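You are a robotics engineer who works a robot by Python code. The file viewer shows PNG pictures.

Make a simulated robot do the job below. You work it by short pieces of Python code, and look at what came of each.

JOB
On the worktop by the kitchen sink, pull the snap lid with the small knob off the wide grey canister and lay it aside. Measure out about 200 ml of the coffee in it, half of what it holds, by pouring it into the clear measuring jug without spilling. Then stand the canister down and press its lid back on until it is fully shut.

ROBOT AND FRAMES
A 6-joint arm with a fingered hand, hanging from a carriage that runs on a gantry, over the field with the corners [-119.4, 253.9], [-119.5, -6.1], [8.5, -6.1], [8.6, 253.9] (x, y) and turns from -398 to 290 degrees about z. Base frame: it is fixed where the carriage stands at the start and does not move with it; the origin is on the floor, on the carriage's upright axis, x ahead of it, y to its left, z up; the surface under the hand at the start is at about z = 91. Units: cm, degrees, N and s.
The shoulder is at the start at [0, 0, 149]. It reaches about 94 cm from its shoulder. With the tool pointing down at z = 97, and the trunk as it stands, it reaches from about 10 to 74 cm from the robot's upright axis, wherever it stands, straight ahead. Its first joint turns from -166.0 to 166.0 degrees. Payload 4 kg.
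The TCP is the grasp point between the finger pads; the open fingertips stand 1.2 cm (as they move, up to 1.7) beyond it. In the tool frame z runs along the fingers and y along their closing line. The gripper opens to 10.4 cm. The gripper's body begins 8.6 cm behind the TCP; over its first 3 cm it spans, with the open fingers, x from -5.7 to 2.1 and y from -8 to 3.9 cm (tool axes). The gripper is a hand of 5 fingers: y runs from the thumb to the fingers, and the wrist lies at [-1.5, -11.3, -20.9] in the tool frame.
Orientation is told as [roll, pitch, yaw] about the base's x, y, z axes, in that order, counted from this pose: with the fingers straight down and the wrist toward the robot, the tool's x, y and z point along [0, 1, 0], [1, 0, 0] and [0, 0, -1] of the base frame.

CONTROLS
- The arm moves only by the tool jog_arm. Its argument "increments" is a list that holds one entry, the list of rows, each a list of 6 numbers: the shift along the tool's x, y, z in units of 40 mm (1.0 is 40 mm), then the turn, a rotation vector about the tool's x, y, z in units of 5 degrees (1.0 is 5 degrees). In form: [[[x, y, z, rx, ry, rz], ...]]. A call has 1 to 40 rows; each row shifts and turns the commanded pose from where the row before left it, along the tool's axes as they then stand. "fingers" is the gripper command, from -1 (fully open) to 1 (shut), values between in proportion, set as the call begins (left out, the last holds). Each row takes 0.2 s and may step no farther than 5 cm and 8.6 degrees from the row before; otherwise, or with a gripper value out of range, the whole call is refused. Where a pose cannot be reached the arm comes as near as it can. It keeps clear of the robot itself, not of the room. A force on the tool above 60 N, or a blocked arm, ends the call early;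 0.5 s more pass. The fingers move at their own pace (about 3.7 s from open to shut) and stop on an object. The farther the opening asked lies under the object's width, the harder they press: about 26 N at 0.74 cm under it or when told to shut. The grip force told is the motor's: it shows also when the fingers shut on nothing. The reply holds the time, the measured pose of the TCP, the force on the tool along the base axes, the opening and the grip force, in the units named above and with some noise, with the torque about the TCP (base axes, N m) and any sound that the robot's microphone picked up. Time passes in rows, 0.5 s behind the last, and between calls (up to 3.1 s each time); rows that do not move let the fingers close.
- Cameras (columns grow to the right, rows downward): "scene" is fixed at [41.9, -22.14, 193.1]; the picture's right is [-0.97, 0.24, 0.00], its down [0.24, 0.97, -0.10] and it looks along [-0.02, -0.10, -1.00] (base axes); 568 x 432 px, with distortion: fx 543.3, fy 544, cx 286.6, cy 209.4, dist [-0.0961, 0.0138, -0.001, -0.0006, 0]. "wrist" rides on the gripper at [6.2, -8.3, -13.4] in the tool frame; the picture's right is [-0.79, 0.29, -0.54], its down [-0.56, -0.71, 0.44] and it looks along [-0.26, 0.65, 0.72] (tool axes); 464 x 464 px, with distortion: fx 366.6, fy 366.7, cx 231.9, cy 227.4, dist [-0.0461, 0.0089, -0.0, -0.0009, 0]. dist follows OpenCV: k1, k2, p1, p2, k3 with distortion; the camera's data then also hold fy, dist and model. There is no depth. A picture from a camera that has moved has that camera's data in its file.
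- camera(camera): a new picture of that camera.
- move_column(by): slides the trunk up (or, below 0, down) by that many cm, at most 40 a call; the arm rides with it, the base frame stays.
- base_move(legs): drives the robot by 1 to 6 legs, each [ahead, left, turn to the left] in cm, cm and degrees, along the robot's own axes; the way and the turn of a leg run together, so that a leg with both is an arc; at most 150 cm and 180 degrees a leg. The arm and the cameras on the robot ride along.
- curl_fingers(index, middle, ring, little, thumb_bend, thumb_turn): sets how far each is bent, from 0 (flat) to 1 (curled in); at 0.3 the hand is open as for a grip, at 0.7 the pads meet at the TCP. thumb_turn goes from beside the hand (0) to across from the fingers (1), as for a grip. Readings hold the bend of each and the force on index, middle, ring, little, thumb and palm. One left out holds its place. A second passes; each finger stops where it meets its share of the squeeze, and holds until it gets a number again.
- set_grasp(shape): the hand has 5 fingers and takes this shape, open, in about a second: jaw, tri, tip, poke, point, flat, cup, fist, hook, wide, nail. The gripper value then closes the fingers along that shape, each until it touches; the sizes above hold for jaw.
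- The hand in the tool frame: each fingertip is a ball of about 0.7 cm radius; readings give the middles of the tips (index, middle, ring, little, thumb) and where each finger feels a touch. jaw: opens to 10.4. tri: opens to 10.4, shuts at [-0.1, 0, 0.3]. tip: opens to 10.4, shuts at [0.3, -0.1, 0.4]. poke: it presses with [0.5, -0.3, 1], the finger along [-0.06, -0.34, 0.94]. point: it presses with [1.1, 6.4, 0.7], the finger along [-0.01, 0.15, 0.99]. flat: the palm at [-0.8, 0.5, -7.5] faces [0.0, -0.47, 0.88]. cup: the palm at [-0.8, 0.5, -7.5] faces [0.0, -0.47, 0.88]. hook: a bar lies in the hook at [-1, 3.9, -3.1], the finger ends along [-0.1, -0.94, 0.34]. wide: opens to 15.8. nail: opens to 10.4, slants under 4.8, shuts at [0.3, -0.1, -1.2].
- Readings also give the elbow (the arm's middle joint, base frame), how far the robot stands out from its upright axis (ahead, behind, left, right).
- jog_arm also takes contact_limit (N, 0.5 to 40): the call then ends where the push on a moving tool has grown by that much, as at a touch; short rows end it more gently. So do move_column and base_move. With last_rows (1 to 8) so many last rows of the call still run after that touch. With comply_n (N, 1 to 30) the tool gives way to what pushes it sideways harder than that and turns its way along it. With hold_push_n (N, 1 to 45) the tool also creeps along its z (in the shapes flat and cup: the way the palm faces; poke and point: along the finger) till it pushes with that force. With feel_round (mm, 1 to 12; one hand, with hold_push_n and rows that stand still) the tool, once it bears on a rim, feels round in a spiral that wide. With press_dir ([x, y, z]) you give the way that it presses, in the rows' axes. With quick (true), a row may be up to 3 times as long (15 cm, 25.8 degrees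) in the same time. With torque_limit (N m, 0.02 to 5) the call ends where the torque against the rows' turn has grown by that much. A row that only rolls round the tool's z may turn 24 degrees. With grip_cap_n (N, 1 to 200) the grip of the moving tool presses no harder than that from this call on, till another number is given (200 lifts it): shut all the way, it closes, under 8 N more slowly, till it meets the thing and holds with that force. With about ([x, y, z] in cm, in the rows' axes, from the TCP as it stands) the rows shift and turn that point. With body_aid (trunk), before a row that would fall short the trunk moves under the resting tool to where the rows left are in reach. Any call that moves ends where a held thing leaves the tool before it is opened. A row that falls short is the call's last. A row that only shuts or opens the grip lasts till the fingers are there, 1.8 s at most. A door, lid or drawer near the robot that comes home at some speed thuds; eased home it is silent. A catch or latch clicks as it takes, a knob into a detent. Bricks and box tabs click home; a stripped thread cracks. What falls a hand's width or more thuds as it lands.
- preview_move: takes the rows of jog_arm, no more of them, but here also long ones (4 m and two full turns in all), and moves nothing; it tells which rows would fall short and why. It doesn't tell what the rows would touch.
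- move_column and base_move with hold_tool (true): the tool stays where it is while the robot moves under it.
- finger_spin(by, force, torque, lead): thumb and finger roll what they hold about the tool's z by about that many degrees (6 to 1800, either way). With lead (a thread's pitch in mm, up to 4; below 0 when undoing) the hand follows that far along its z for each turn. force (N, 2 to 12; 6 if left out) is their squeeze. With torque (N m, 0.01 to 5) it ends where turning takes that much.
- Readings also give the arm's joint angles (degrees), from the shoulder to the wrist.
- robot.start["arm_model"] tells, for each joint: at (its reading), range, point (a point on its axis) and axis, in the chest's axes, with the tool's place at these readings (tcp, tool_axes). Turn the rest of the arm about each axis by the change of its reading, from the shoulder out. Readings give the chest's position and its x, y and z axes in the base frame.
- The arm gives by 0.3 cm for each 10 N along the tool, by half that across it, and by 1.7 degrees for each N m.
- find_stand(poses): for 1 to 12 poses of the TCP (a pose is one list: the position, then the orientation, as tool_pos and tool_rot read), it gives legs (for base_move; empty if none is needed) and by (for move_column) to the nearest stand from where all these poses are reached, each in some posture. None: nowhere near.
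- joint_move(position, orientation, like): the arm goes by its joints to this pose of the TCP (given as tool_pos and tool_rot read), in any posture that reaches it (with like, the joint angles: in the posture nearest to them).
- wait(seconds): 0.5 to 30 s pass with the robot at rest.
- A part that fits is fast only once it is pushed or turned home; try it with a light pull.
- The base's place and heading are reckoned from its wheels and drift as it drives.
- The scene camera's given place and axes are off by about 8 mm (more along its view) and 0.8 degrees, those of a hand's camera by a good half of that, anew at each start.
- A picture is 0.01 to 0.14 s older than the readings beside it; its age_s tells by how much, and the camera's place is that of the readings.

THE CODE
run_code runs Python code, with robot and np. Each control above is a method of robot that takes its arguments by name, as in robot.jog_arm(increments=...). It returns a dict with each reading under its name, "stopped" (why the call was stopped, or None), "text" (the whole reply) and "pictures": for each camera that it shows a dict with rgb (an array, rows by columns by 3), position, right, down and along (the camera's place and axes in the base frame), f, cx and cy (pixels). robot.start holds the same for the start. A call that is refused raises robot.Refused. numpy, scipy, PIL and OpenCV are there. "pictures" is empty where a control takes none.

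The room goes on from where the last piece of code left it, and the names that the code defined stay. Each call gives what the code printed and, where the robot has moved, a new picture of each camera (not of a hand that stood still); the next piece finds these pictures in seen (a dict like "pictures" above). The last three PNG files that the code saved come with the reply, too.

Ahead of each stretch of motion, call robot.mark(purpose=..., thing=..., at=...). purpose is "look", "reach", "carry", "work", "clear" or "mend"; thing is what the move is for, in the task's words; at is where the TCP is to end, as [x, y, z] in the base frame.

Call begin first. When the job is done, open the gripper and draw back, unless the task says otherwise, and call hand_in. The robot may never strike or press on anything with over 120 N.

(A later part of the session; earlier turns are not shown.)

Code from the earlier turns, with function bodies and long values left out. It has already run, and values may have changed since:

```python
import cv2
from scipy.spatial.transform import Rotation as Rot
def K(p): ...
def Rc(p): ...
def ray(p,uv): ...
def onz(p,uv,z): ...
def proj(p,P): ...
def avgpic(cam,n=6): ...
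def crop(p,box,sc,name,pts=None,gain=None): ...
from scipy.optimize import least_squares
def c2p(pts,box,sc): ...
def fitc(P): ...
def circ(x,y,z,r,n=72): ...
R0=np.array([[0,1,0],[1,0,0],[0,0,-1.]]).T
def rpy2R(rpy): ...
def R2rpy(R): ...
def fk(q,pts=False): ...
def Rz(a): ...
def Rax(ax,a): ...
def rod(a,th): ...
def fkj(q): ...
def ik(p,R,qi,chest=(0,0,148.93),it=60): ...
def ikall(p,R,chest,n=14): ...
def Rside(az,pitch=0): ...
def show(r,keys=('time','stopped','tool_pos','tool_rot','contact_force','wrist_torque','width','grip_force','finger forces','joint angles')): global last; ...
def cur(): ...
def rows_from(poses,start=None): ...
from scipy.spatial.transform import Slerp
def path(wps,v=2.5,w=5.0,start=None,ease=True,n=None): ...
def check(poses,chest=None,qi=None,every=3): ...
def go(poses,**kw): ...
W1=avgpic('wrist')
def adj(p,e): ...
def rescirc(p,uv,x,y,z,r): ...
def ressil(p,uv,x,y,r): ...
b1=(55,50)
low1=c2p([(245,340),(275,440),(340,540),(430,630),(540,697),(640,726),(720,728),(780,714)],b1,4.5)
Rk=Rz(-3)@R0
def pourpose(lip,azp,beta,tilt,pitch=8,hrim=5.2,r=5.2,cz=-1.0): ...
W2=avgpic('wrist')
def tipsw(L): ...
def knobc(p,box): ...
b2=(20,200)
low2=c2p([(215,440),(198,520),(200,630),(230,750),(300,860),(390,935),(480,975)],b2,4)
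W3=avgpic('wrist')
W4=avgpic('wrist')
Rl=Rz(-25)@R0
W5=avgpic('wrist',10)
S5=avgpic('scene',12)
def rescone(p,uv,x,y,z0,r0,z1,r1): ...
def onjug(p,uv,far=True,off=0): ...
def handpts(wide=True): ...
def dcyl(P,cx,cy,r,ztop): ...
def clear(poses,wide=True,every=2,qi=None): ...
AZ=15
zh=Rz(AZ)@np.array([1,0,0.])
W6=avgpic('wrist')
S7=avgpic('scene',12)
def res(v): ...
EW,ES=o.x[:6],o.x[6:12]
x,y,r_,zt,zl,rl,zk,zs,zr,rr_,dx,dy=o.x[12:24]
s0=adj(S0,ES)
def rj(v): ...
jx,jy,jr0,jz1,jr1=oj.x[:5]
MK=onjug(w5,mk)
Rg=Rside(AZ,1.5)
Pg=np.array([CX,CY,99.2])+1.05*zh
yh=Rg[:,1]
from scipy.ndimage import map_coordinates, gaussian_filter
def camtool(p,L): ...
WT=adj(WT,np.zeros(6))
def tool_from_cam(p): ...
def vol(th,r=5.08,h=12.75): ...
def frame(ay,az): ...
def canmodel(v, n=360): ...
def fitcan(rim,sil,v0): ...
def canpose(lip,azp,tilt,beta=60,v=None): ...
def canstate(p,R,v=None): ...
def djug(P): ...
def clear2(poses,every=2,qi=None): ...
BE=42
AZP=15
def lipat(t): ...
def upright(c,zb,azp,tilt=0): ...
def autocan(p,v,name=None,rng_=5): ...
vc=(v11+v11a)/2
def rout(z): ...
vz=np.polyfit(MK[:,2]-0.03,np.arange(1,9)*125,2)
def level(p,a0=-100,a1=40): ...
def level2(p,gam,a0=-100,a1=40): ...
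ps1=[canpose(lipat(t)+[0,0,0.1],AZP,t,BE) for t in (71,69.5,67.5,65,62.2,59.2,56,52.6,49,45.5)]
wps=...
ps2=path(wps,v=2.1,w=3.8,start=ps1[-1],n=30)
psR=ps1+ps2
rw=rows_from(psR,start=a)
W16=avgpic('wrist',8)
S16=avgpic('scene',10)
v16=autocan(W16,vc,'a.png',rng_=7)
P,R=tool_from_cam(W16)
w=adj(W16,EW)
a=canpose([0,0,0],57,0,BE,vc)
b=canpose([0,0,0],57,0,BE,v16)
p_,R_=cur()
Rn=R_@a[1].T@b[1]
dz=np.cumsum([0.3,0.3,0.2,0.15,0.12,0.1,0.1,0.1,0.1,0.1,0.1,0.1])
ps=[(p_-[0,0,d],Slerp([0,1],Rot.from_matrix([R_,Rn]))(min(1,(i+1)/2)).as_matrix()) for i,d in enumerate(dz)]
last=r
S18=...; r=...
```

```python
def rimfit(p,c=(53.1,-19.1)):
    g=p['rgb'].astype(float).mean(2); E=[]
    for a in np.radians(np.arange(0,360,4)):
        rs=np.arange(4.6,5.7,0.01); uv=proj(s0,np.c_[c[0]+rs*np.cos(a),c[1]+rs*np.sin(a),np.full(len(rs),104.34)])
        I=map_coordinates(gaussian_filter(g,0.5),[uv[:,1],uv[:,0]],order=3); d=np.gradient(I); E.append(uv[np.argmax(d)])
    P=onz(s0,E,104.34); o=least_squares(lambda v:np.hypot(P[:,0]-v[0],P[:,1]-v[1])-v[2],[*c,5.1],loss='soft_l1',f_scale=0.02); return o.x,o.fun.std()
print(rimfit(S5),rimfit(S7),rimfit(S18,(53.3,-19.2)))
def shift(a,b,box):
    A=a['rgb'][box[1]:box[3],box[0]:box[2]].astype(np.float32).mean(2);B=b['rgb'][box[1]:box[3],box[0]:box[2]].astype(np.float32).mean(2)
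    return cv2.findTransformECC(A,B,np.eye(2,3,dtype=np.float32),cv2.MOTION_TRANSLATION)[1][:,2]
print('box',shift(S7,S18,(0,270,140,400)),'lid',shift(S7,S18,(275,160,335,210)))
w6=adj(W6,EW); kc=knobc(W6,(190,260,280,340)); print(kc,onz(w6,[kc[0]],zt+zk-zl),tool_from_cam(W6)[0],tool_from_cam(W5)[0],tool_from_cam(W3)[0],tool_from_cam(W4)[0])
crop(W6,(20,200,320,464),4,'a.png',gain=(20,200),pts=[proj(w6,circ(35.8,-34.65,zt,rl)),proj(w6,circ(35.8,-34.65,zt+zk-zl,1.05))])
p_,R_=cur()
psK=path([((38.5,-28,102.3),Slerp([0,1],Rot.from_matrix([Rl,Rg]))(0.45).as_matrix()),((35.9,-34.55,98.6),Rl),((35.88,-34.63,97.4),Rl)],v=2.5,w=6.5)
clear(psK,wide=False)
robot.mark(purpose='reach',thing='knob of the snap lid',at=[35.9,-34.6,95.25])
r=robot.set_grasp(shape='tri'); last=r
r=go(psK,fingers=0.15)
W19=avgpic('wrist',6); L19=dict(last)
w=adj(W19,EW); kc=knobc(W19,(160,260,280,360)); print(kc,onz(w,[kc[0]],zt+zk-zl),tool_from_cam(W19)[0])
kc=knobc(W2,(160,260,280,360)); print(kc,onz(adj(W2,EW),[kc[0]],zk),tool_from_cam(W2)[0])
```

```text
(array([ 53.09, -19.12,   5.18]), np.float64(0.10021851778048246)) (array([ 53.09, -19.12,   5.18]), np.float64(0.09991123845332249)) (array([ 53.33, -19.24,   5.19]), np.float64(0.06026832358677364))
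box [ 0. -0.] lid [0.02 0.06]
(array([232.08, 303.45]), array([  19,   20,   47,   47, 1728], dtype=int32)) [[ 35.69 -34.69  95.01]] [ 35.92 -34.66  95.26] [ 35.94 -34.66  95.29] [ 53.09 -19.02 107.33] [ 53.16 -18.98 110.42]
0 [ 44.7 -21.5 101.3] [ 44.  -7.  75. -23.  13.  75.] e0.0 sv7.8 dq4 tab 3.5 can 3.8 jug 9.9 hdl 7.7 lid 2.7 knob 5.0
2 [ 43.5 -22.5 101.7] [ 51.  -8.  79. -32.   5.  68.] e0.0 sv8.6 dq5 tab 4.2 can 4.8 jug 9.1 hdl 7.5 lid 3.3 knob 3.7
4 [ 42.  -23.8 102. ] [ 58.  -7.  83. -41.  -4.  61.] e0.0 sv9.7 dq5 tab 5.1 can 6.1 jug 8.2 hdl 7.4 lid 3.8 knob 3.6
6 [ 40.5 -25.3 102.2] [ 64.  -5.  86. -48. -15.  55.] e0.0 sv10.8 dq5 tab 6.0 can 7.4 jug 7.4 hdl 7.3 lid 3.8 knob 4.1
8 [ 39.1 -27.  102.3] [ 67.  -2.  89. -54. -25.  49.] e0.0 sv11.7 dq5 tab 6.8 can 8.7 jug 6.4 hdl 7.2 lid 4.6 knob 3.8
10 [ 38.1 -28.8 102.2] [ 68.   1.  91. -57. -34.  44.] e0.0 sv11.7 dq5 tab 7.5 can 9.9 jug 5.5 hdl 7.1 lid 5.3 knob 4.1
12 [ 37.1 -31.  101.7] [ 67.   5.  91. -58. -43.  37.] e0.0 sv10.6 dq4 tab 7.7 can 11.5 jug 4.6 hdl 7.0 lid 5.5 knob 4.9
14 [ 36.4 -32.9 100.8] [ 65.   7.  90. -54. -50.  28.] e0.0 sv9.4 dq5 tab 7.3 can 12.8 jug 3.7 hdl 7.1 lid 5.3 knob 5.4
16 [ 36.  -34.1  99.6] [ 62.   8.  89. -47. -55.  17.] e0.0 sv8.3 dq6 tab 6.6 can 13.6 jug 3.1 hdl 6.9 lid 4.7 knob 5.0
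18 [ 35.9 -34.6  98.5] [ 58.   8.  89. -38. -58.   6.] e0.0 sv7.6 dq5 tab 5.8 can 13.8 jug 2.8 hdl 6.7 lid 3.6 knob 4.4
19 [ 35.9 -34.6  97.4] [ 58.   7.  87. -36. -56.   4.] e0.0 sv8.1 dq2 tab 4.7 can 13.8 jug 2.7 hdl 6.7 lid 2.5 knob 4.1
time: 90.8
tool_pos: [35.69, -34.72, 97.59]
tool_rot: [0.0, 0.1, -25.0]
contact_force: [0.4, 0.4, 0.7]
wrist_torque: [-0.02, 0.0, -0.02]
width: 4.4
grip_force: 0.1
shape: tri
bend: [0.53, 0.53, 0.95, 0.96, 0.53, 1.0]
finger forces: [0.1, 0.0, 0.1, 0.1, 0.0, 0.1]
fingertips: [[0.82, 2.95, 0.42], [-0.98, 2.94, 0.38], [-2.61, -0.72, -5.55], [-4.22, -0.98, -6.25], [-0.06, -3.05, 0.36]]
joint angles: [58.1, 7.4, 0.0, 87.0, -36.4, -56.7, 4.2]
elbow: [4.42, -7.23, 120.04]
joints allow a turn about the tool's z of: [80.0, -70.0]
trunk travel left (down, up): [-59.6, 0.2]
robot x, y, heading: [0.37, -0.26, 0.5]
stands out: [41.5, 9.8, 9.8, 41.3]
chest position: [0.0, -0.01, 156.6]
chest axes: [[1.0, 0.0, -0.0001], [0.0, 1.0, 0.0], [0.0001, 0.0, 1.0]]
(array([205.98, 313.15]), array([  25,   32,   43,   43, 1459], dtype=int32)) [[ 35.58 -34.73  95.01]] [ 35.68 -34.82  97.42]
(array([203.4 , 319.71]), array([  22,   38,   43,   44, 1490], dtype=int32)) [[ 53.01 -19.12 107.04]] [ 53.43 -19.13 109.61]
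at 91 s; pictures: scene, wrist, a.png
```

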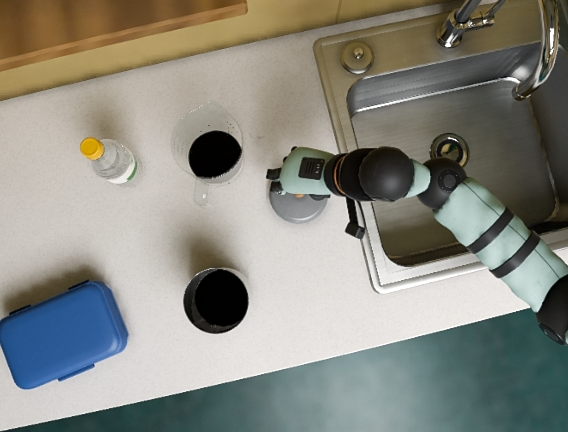

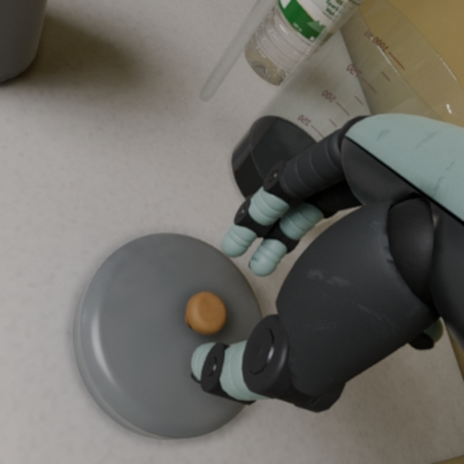

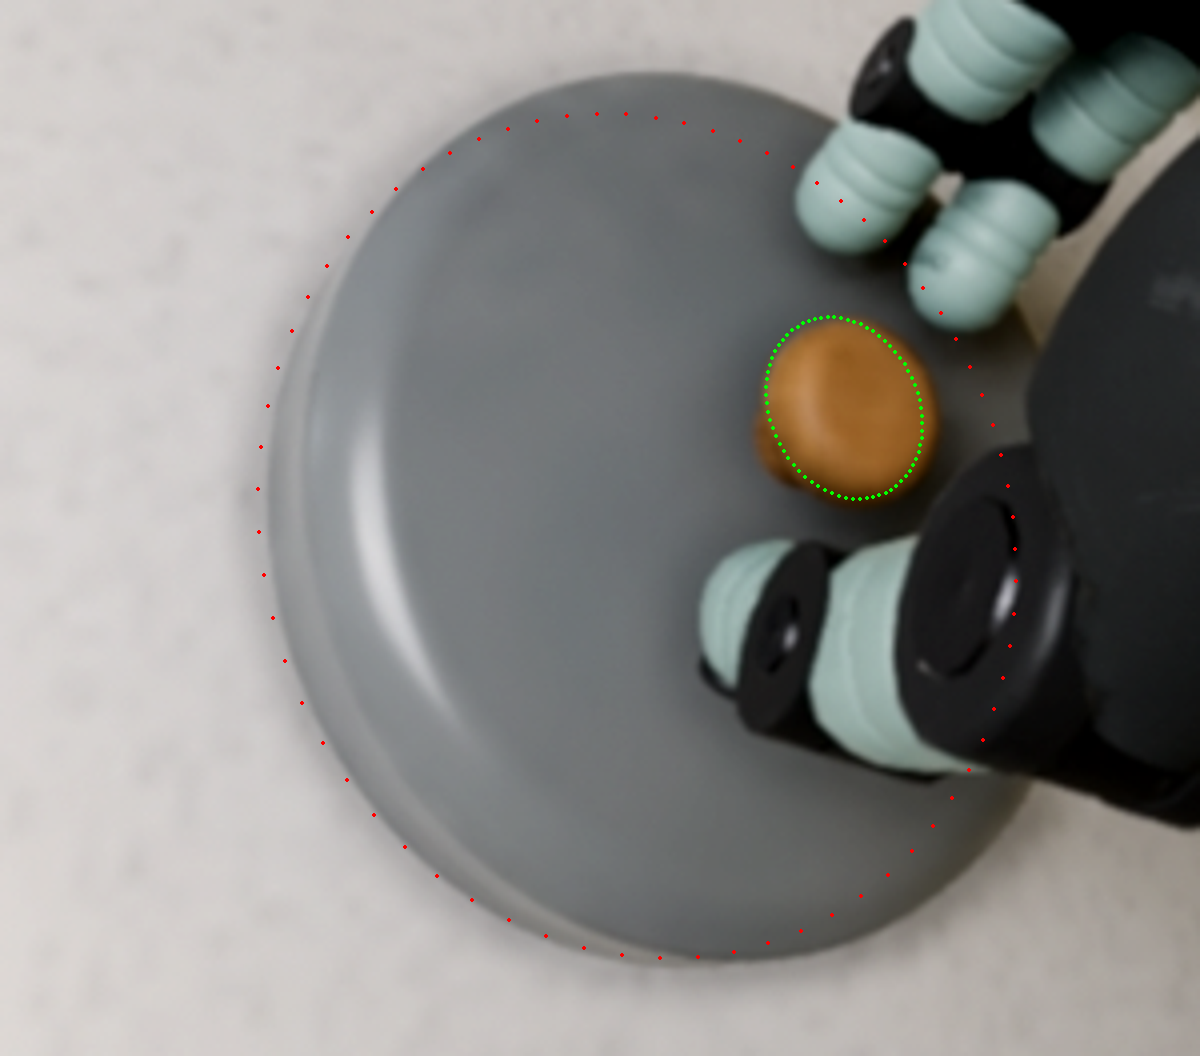

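```python
r=go(path([((35.87,-34.63,95.28),Rl)],v=0.8),contact_limit=5)
if r['stopped'] is None:
    r=robot.jog_arm(increments=[[[0]*6]*3],fingers=1); show(r)
W20=avgpic('wrist',6); L20=dict(last)
def blend(a,b,name,box=(60,200,320,464),sc=4):
    A=a['rgb'].astype(float).mean(2);B=b['rgb'].astype(float).mean(2); B*=A[330:400,130:190].mean()/B[330:400,130:190].mean()
    crop(np.clip(np.dstack([A,B,B]),0,255).astype(np.uint8),box,sc,name,gain=(20,200))
blend(W3,W20,'a.png')
```

```text
time: 92.3
tool_pos: [36.02, -34.48, 95.09]
tool_rot: [0.0, 0.0, -25.0]
contact_force: [0.2, 0.4, 1.0]
wrist_torque: [0.02, 0.02, 0.03]
width: 4.4
grip_force: 0.0
shape: tri
bend: [0.53, 0.53, 0.95, 0.96, 0.53, 1.0]
finger forces: [0.1, 0.1, 0.0, 0.0, 0.1, 0.0]
fingertips: [[0.82, 2.95, 0.42], [-0.98, 2.94, 0.38], [-2.61, -0.72, -5.55], [-4.22, -0.98, -6.25], [-0.06, -3.05, 0.36]]
joint angles: [56.8, 7.3, 0.0, 82.8, -31.6, -53.1, -0.2]
elbow: [4.41, -7.11, 119.69]
joints allow a turn about the tool's z of: [110.0, -70.0]
trunk travel left (down, up): [-59.6, 0.2]
robot x, y, heading: [0.37, -0.26, 0.5]
stands out: [41.8, 9.8, 9.8, 41.1]
chest position: [0.0, -0.01, 156.6]
chest axes: [[1.0, 0.0, 0.0], [0.0, 1.0, 0.0], [0.0, 0.0, 1.0]]
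time: 94.6
tool_pos: [36.01, -34.49, 95.12]
tool_rot: [-0.1, 0.1, -25.0]
contact_force: [-0.1, -0.1, 0.6]
mean force: [-0.05, 0.31, 0.21]
wrist_torque: [0.03, 0.03, -0.01]
width: 1.03
grip_force: 22.5
shape: tri
bend: [0.67, 0.66, 1.0, 1.0, 0.64, 1.0]
finger forces: [10.4, 10.9, 0.1, 0.0, 20.7, 0.1]
fingertips: [[0.65, 1.09, 0.32], [-1.0, 1.28, 0.41], [-2.59, -0.64, -6.25], [-4.16, -0.92, -6.8], [0.05, -1.58, 0.32]]
touch: [[0.32, 0.75, 0.4], [-0.78, 0.87, 0.34], -, -, [-0.06, -1.11, 0.39]]
joint angles: [56.8, 7.3, 0.0, 82.8, -31.6, -53.2, -0.1]
elbow: [4.59, -6.99, 119.9]
joints allow a turn about the tool's z of: [110.0, -70.0]
trunk travel left (down, up): [-59.6, 0.2]
robot x, y, heading: [0.37, -0.26, 0.5]
stands out: [40.7, 9.8, 9.8, 41.1]
chest position: [0.0, -0.01, 156.6]
chest axes: [[1.0, 0.0, 0.0], [0.0, 1.0, 0.0], [0.0, 0.0, 1.0]]
at 95 s; pictures: scene, wrist, a.png
```

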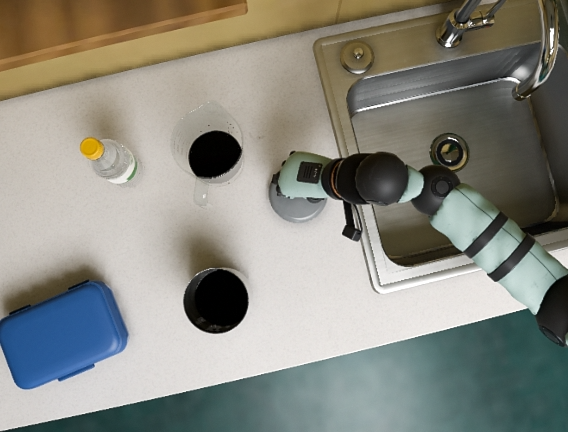

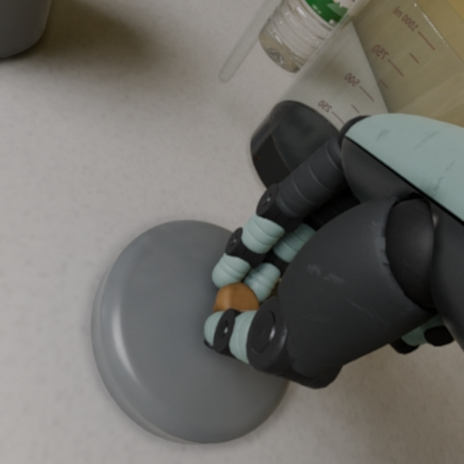

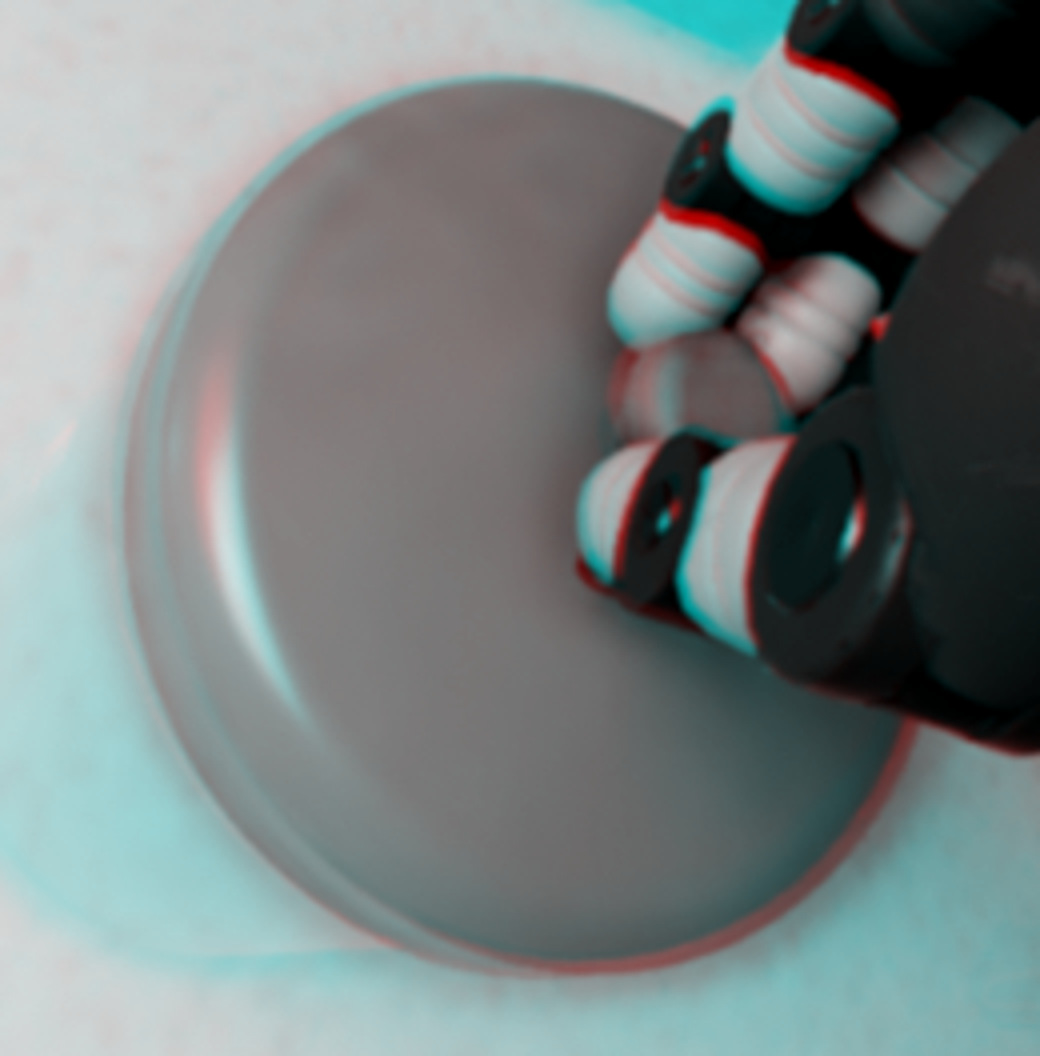

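```python
p_,R_=cur()
Ph=np.array([53.45,-19.05,110.1])
psL2=path([(p_+[0.1,0.1,2.5],R_),((37.0,-33.0,102.5),Rl),((42,-27.3,109.6),Rz(-19)@R0),(Ph,Rk)],v=2.5)
check(psL2,every=4)
print(robot.preview_move(increments=[rows_from(psL2)])['text'])
robot.mark(purpose='carry',thing='snap lid',at=[53.45,-19.05,107.2])
r=go(psL2)
W21=avgpic('wrist',10); L21=dict(last); S21=avgpic('scene',10)
blend(W4,W21,'a.png',box=(20,200,320,464))
crop(W21,(20,200,320,464),4,'b.png',gain=(20,200))
print(tool_from_cam(W21)[0])
```

```text
0 [ 36.  -34.5  96.2] [ 57.   7.   0.  85. -33. -55.   2.] err 0.0 sv 8.6 dq 2.0
4 [ 37.1 -32.9 102.7] [ 57.   8.   0.  96. -47. -64.  17.] err 0.0 sv 5.7 dq 5.0
8 [ 41.5 -27.7 109.5] [ 51.  15.   0. 102. -75. -71.  49.] err 0.0 sv 3.8 dq 5.0
12 [ 48.  -22.6 110. ] [ 41.  19.   0.  97. -70. -71.  43.] err 0.0 sv 4.4 dq 2.0
16 [ 53.4 -19.1 110.1] [ 34.  23.   0.  89. -61. -69.  34.] err 0.0 sv 5.3 dq 2.0
every row is in reach
fingertips at the last pose, as now bent (base frame): [[54.6, -18.6, 109.8], [54.7, -20.2, 109.8], [52.6, -21.6, 116.5], [52.3, -23.2, 117.0], [51.8, -19.0, 109.9]]
time: 98.5
tool_pos: [53.51, -19.21, 110.26]
tool_rot: [0.1, -0.4, -3.3]
contact_force: [0.3, -0.6, -0.7]
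wrist_torque: [0.0, -0.02, -0.03]
width: 0.9
grip_force: 25.8
shape: tri
bend: [0.7, 0.67, 1.0, 1.0, 0.64, 1.0]
finger forces: [20.5, 11.0, 0.0, 0.0, 21.7, 0.1]
fingertips: [[0.62, 0.97, 0.21], [-0.99, 1.21, 0.32], [-2.69, -0.54, -6.59], [-4.31, -0.69, -7.14], [-0.1, -1.35, 0.26]]
touch: [[0.42, 0.75, 0.43], [-0.85, 0.91, 0.15], -, -, [-0.08, -0.93, 0.34]]
joint angles: [33.9, 23.2, 0.0, 89.5, -60.6, -69.2, 33.7]
elbow: [15.21, -10.13, 123.52]
joints allow a turn about the tool's z of: [0.0, -20.0]
trunk travel left (down, up): [-59.6, 0.2]
robot x, y, heading: [0.37, -0.26, 0.5]
stands out: [58.6, 9.8, 9.8, 29.5]
chest position: [0.0, -0.01, 156.6]
chest axes: [[1.0, 0.0, 0.0], [0.0, 1.0, 0.0], [0.0, 0.0, 1.0]]
[ 53.5  -19.02 110.16]
at 98 s; pictures: scene, wrist, a.png, b.png
```

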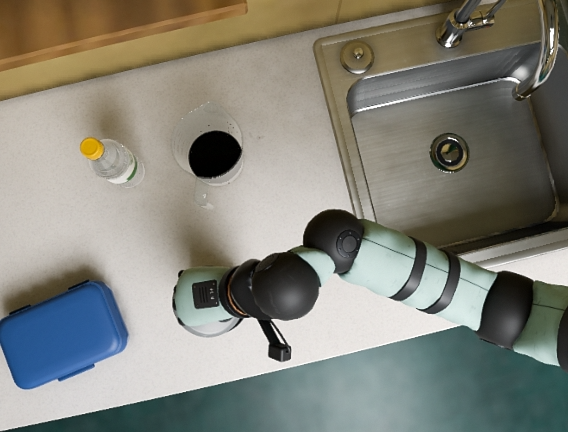

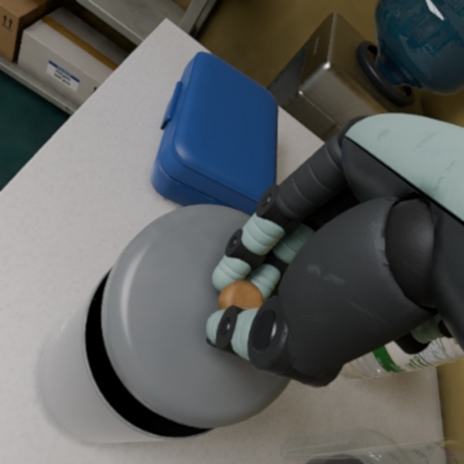

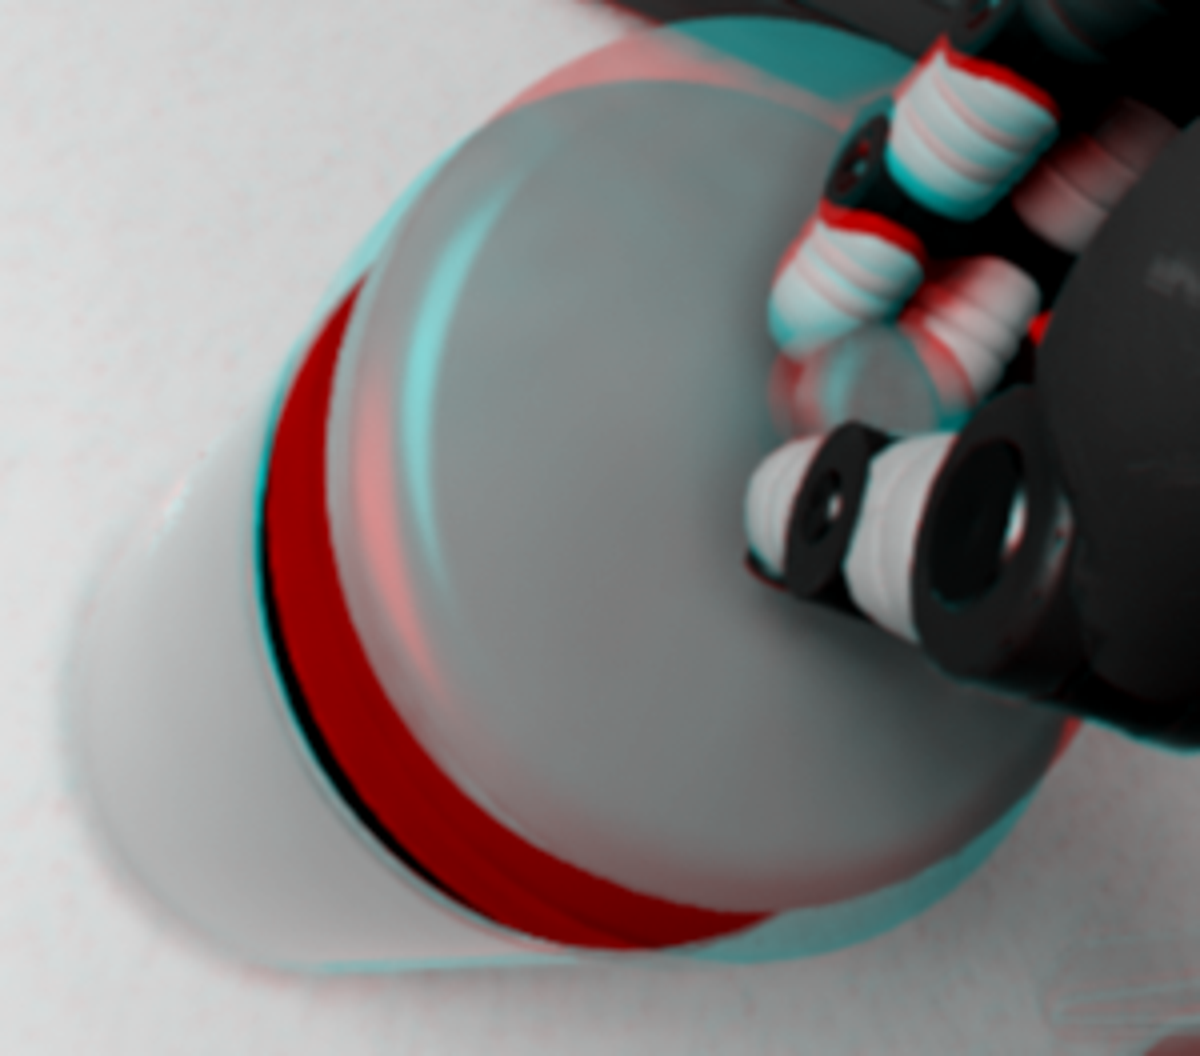

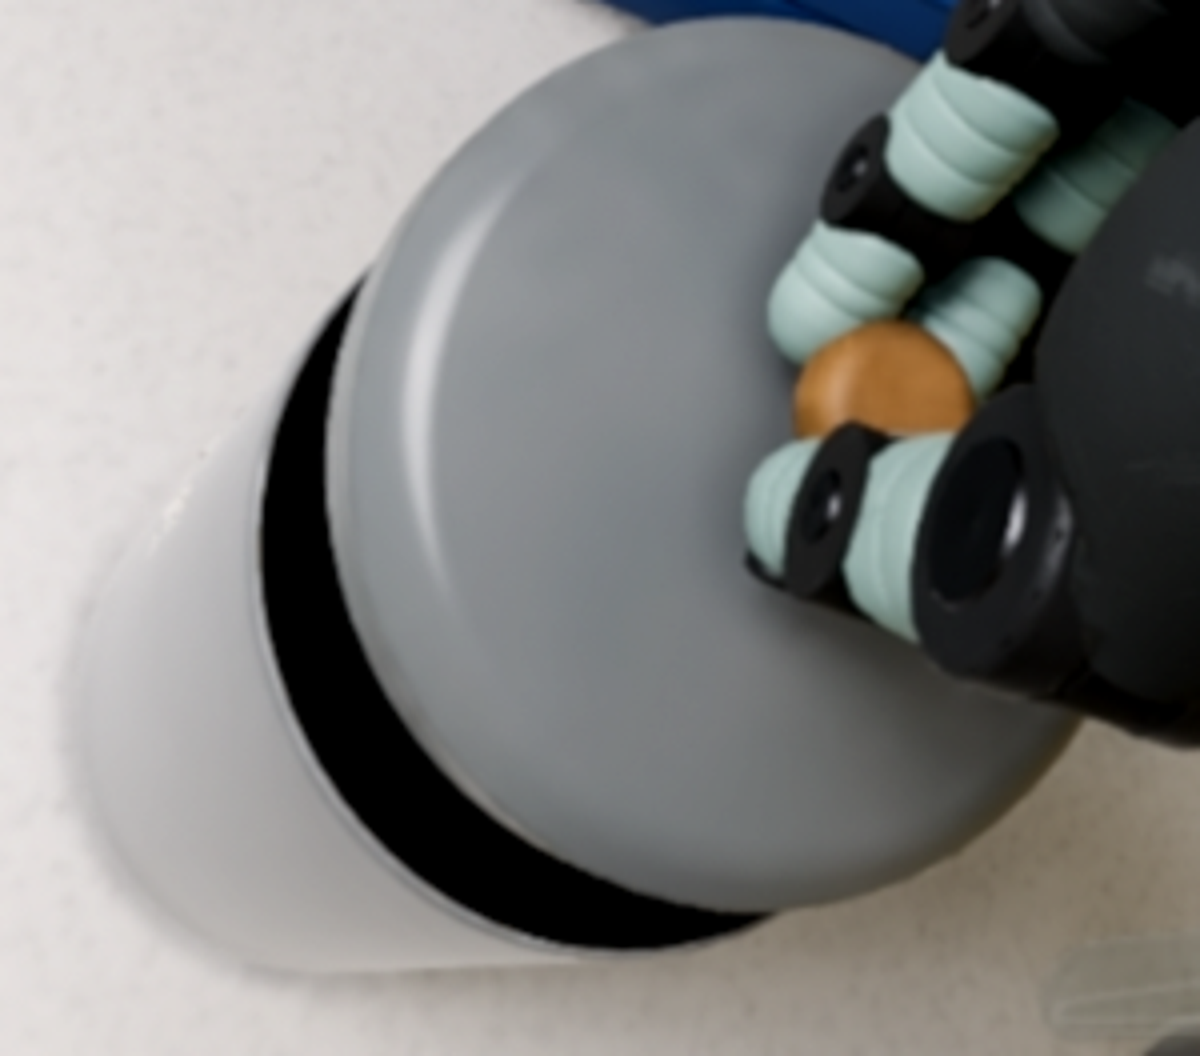

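```python
from scipy.spatial import ConvexHull
W22=avgpic('wrist',10); S22=avgpic('scene',10)
print('drift since',np.abs(W22['rgb'].astype(float)-W21['rgb'])[200:440,90:290].mean(), shift(W21,W22,(100,200,200,300)))
def revolve(prof,n=120):
    a=np.linspace(0,2*np.pi,n,endpoint=False)
    return np.concatenate([np.c_[r*np.cos(a),r*np.sin(a),np.full(n,h)] for r,h in prof])
def lidpts(g):
    r0,r1,h1,rc,ht=g; t=np.radians(np.linspace(0,75,7))
    pr=[(r0,0.0),(r0,0.12)]+[(r1-rc+rc*np.cos(a),h1+rc*np.sin(a)) for a in t]; re,he=pr[-1]
    pr+=[(re*u,he+(ht-he)*(1-u*u)) for u in (0.8,0.55,0.3)]
    return revolve(pr)
def knobpts(k):
    hk,rk,hh=k; t=np.radians(np.linspace(-90,90,9)); return revolve([(rk-hh+hh*np.cos(a),hk+hh*np.sin(a)) for a in t],40)
def hullres(p,P,uv,normals=False):
    c=proj(p,P); eq=ConvexHull(c).equations; d=uv@eq[:,:2].T+eq[:,2]; i=d.argmax(1)
    return (d.max(1),eq[i,:2]) if normals else d.max(1)
def refine(p,uv,nr,w=2.0):
    g=gaussian_filter(p['rgb'].astype(float),(0.6,0.6,0)); out=[]; t=np.arange(-w,w+.01,0.05)
    for c,n in zip(uv,nr):
        I=0
        for s_ in (-1,0,1):
            Pq=c+t[:,None]*n+s_*np.array([-n[1],n[0]]); I=I+np.stack([map_coordinates(g[...,k],[Pq[:,1],Pq[:,0]],order=3,mode='nearest') for k in range(3)],1)
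        m=np.linalg.norm(np.gradient(I,axis=0),axis=1); i=np.argmax(m); out.append(c+t[i]*n if 0<i<len(t)-1 else c)
    return np.array(out)
e1=c2p([(243,300),(280,190),(330,110),(400,68),(470,60),(560,70),(640,97),(720,140),(830,235),(890,320),(930,410),(944,500)],b1,4.5)
k1=c2p([(283,340),(330,240),(450,183),(580,215),(690,330),(742,460),(700,580),(590,650)],(180,75),14)
e2=c2p([(215,440),(275,325),(370,225),(470,168),(580,150),(700,170),(800,228),(890,325),(950,440),(880,850),(790,935),(700,975),(610,985)],b2,4)
k2=c2p([(80,620),(130,545),(205,522),(290,565),(326,660),(295,745),(220,792)],(170,210),6)
e6=c2p([(330,285),(420,165),(520,100),(640,72),(740,82),(820,115),(1050,750),(980,845),(880,920),(760,958)],b2,4)
l6=c2p([(268,500),(285,630),(335,750),(430,865),(540,937)],b2,4)
k6=c2p([(775,360),(810,327),(860,319),(915,352),(938,420),(915,478),(860,505)],b2,4)
e21=c2p([(410,205),(480,122),(560,62),(660,25),(750,15),(850,30),(915,53),(1070,735),(1000,820),(910,880),(810,908),(720,910),(620,885),(520,835),(430,755),(365,650),(330,540),(326,430),(345,325)],b2,4)
k21=c2p([(795,410),(808,362),(845,330),(895,320),(945,350),(972,400)],b2,4)
g0=np.array([5.47,5.45,1.1,0.6,2.6]); k0=np.array([3.81,1.06,0.47])
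w1,w2,w6=adj(W1,EW),adj(W2,EW),adj(W6,EW)
c12=np.array([x,y,zl]); c6=np.array([35.7,-34.7,zt])
views=[]
for p,pa,c,e,k,lw in [(W1,w1,c12,e1,k1,low1),(W2,w2,c12,e2,k2,low2),(W6,w6,c6,e6,k6,l6)]:
    views.append((pa,c,refine(p,e,hullres(pa,c+lidpts(g0),e,True)[1]),refine(p,k,hullres(pa,c+knobpts(k0),k,True)[1],1.2),lw))
def f(v):
    g,k=np.r_[5.47,v[:4]],v[4:7]; out=[[(g[4]-2.6)/0.1]]
    for i,(pa,c,e,kk,lw) in enumerate(views):
        d=v[7+3*i:10+3*i]; c=c+d
        out+=[hullres(pa,c+lidpts(g),e),hullres(pa,c+knobpts(k),kk),rescirc(pa,lw,c[0],c[1],c[2],5.47)*0.7,d/0.3]
    return np.concatenate(out)
ol=least_squares(f,np.r_[g0[1:],k0,np.zeros(9)],diff_step=None); print(ol.x,ol.fun.std())
GL,KL=np.r_[5.47,ol.x[:4]],ol.x[4:7]; LP,KP=lidpts(GL),knobpts(KL)
FL=np.diag([1,-1,-1.])
def lidR(v): return Rot.from_rotvec(np.radians([v[3],v[4],0])).as_matrix()@FL
def fitlid(p,e,k,v0,ref=True):
    def f(v): return np.r_[hullres(WT,v[:3]+LP@lidR(v).T,e),hullres(WT,v[:3]+KP@lidR(v).T,k)]
    o=least_squares(f,v0,x_scale=[.1,.1,.1,1,1]); v=o.x
    if ref:
        e=refine(p,e,hullres(WT,v[:3]+LP@lidR(v).T,e,True)[1]); k=refine(p,k,hullres(WT,v[:3]+KP@lidR(v).T,k,True)[1],1.2)
        o=least_squares(f,v,x_scale=[.1,.1,.1,1,1],loss='soft_l1',f_scale=0.5)
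    print(o.x,'rms',o.fun.std().round(2),'sd',np.sqrt(np.diag(np.linalg.inv(o.jac.T@o.jac)))*0.5); return o.x,e,k
v6,_,_=fitlid(W6,e6,k6,np.array([0,0,4,0,0.]))
vl,e_,k_=fitlid(W22,e21,k21,np.array([0,1,4,-12,0.]))
P,R=tool_from_cam(W22); P=(P*2+np.array(L21['tool_pos']))/3
print('lid centre',P+R@vl[:3],'axis',R@lidR(vl)[:,2])
def hull(p,Pp): c=proj(p,Pp); return c[ConvexHull(c).vertices]
crop(W22,(20,190,320,464),4,'a.png',gain=(20,200),pts=[hull(WT,vl[:3]+LP@lidR(vl).T),hull(WT,vl[:3]+KP@lidR(vl).T)])
crop(S22,(160,250,270,350),9,'b.png',pts=[hull(s0,P+(vl[:3]+LP@lidR(vl).T)@R.T)])
```

```text
drift since 0.7466458333333333 [0. 0.]
[ 5.5   1.15  1.03  2.6   3.78  1.06  0.7   0.07  0.08 -0.02 -0.05  0.09  0.09  0.08 -0.07 -0.07] 0.4506419927330949
[-0.16 -0.03  4.14 -0.74  0.01] rms 0.46 sd [0.02 0.03 0.04 0.45 0.47]
[ -0.42   0.72   3.55 -13.94  -0.67] rms 0.39 sd [0.01 0.01 0.02 0.34 0.31]
lid centre [ 54.22 -19.55 106.64] axis [-0.25  0.03  0.97]
at 98 s; pictures: a.png, b.png
```

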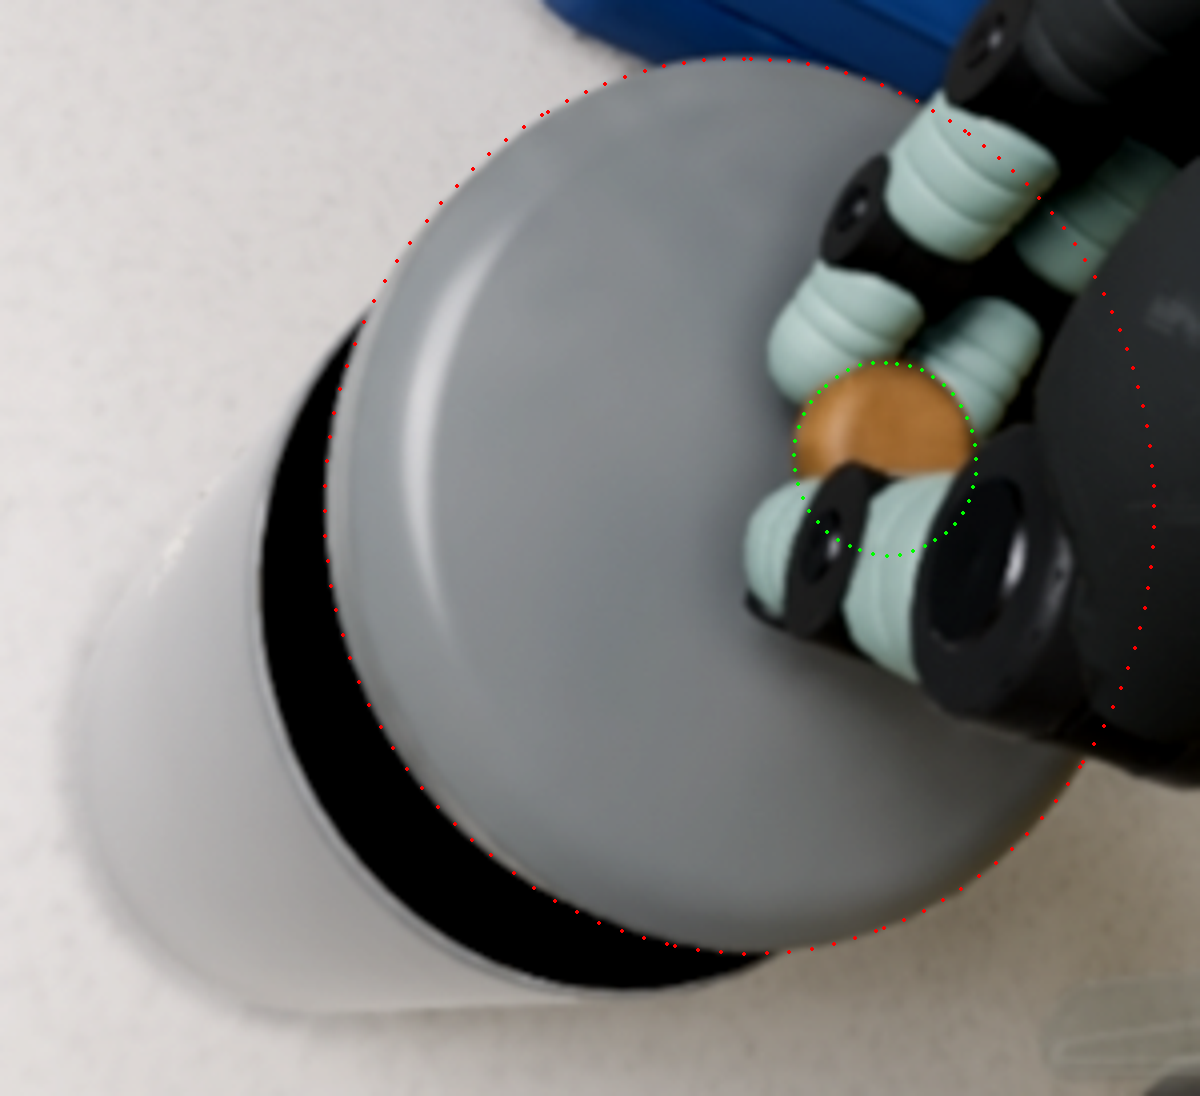

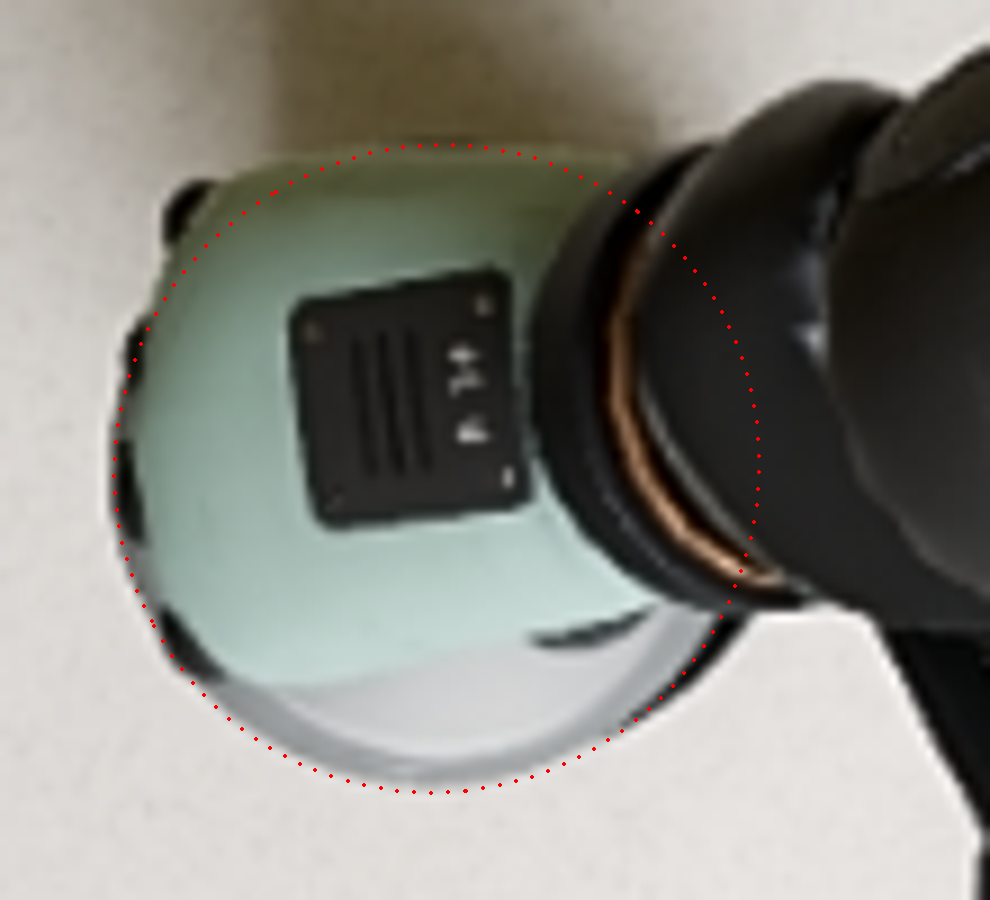

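```python
def worldcam(P,R):
    q=dict(WT); q['position']=P+R@WT['position']
    for k in ('right','down','along'): q[k]=R@WT[k]
    return q
wc=worldcam(P,R)
ri=c2p([(335,310),(290,385),(265,480),(264,590),(295,710),(360,820),(450,900),(560,943),(660,946),(740,928)],b2,4)
ri=refine(W22,ri,hullres(wc,circ(53.3,-19.25,104.34,5.1,180),ri,True)[1])
for z in (104.2,104.34,104.5): print(z,fitc(onz(wc,ri,z)))
def lidpose(c,yaw,v):
    Rt=Rz(yaw)@R0@Rot.from_rotvec(np.radians([v[3]+0.4,v[4],0])).as_matrix().T
    return np.array(c)-Rt@v[:3],Rt
for yaw in (-20,-15,-10,-3,5):
    print('yaw',yaw)
    ps=path([lidpose((53.3,-19.25,105.3),yaw,vl),lidpose((53.3,-19.25,103.2),yaw,vl)],v=1,w=3,ease=False)
    check(ps,every=2)
```

```text
104.2 [ 53.52 -19.45   5.32   0.01]
104.34 [ 53.46 -19.4    5.28   0.01]
104.5 [ 53.39 -19.34   5.23   0.01]
yaw -20
0 [ 53.5 -19.2 110.2] [ 33.  24.   0.  89. -60. -71.  36.] err 0.0 sv 4.8 dq 3.0
2 [ 53.5 -19.  110.1] [ 32.  26.   0.  87. -59. -76.  40.] err 0.0 sv 3.8 dq 2.0
4 [ 53.5 -19.  109.7] [ 30.  27.   0.  85. -57. -80.  43.] err 0.0 sv 2.9 dq 2.0
6 [ 53.6 -18.9 109.2] [ 29.  28.   0.  82. -53. -84.  44.] err 0.0 sv 1.9 dq 3.0
8 [ 53.6 -18.9 108. ] [ 27.  26.   0.  83. -36. -85.  30.] err 0.01 sv 1.2 dq 13.0
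9 [ 53.6 -18.9 106.8] [ 25.  25.   0.  83. -21. -83.  17.] err 0.0 sv 1.2 dq 14.0
yaw -15
0 [ 53.5 -19.1 110.2] [ 33.  24.   0.  88. -61. -72.  37.] err 0.0 sv 4.8 dq 3.0
2 [ 53.5 -19.  110. ] [ 32.  27.   0.  86. -63. -76.  42.] err 0.0 sv 4.0 dq 2.0
4 [ 53.5 -18.9 109.5] [ 31.  29.   0.  82. -63. -80.  46.] err 0.0 sv 3.3 dq 2.0
6 [ 53.5 -18.9 108.8] [ 30.  30.   0.  79. -60. -83.  47.] err 0.0 sv 2.7 dq 2.0
8 [ 53.5 -18.9 106.8] [ 28.  27.   0.  80. -42. -82.  30.] err 0.0 sv 2.4 dq 10.0
yaw -10
0 [ 53.5 -19.1 110.2] [ 33.  25.   0.  88. -63. -72.  37.] err 0.0 sv 4.9 dq 4.0
2 [ 53.5 -19.  109.8] [ 32.  28.   0.  83. -66. -76.  44.] err 0.0 sv 4.2 dq 3.0
4 [ 53.5 -18.9 109.2] [ 31.  31.   0.  78. -68. -80.  48.] err 0.0 sv 3.8 dq 3.0
6 [ 53.5 -18.9 107.9] [ 30.  30.   0.  77. -60. -80.  42.] err 0.0 sv 3.5 dq 6.0
7 [ 53.5 -18.9 106.8] [ 29.  29.   0.  77. -52. -80.  34.] err 0.0 sv 3.5 dq 8.0
yaw -3
0 [ 53.5 -19.1 110.2] [ 34.  26.   0.  87. -65. -71.  38.] err 0.0 sv 5.1 dq 4.0
2 [ 53.5 -18.9 109.7] [ 33.  30.   0.  80. -71. -75.  45.] err 0.0 sv 4.8 dq 3.0
4 [ 53.4 -18.9 108.8] [ 32.  34.   0.  73. -73. -78.  47.] err 0.0 sv 4.8 dq 3.0
6 [ 53.4 -18.9 106.8] [ 31.  31.   0.  73. -62. -77.  35.] err 0.0 sv 4.7 dq 7.0
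yaw 5
0 [ 53.5 -19.1 110.2] [ 34.  26.   0.  87. -66. -70.  38.] err 0.0 sv 5.3 dq 5.0
2 [ 53.4 -19.  109.9] [ 34.  30.   0.  80. -74. -73.  43.] err 0.0 sv 5.6 dq 4.0
4 [ 53.4 -18.9 109.2] [ 33.  35.   0.  73. -78. -75.  44.] err 0.0 sv 5.8 dq 4.0
6 [ 53.4 -18.9 108. ] [ 32.  35.   0.  70. -74. -75.  39.] err 0.0 sv 5.9 dq 4.0
7 [ 53.4 -18.9 106.8] [ 32.  33.   0.  70. -69. -75.  33.] err 0.0 sv 5.9 dq 5.0
at 98 s; pictures: none, as the robot has not moved
```

```python
CC=np.array([53.33,-19.3])
tg=lidpose((*CC,105.0),-3,vl)
robot.mark(purpose='carry',thing='snap lid',at=lidpose((*CC,103.25),-3,vl)[0].round(1).tolist())
ps=path([tg],v=1,w=3.2,start=(P,R))
for p1,R1_ in ps: print((p1+(vl[:3]+LP@lidR(vl).T)@R1_.T)[:,2].min().round(2),end=' ')
r=robot.jog_arm(increments=[rows_from(ps,start=(P,R))]); show(r)
W23=avgpic('wrist',10); L23=dict(last); S23=avgpic('scene',10)
P,R=tool_from_cam(W23); P=(P+np.array(L23['tool_pos']))/2; wc=worldcam(P,R)
print('lid centre',P+R@vl[:3],'axis',R@lidR(vl)[:,2])
crop(W23,(20,190,320,464),4,'a.png',gain=(20,200),pts=[hull(WT,vl[:3]+LP@lidR(vl).T),hull(WT,vl[:3]+KP@lidR(vl).T),proj(wc,circ(*CC,91.3,5.24)),proj(wc,circ(*CC,104.4,5.3))])
crop(S23,(160,250,270,350),9,'b.png',pts=[hull(s0,P+(vl[:3]+LP@lidR(vl).T)@R.T)])
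```

```text
105.24 105.17 105.09 105.03 104.99 104.96 time: 100.2
tool_pos: [53.44, -18.94, 108.69]
tool_rot: [0.5, 13.8, -2.9]
contact_force: [0.7, -0.6, -0.3]
wrist_torque: [0.0, 0.02, -0.02]
width: 0.91
grip_force: 25.8
shape: tri
bend: [0.69, 0.67, 1.0, 1.0, 0.64, 1.0]
finger forces: [24.1, 12.0, 0.0, 0.1, 24.0, 0.0]
fingertips: [[0.62, 0.97, 0.21], [-0.99, 1.21, 0.32], [-2.69, -0.54, -6.59], [-4.31, -0.69, -7.14], [-0.01, -1.37, 0.19]]
touch: [[0.44, 0.83, 0.5], [-0.81, 0.83, 0.15], -, -, [-0.11, -1.03, 0.26]]
joint angles: [31.6, 34.0, 0.0, 72.9, -73.0, -78.2, 46.1]
elbow: [20.34, -12.69, 127.43]
joints allow a turn about the tool's z of: [10.0, -20.0]
trunk travel left (down, up): [-59.6, 0.2]
robot x, y, heading: [0.37, -0.26, 0.5]
stands out: [59.6, 9.9, 9.7, 31.4]
chest position: [0.01, -0.01, 156.6]
chest axes: [[1.0, 0.0, 0.0001], [0.0, 1.0, -0.0001], [-0.0001, 0.0001, 1.0]]
lid centre [ 53.21 -19.31 105.06] axis [-0.  0.  1.]
at 100 s; pictures: scene, wrist, a.png, b.png
```

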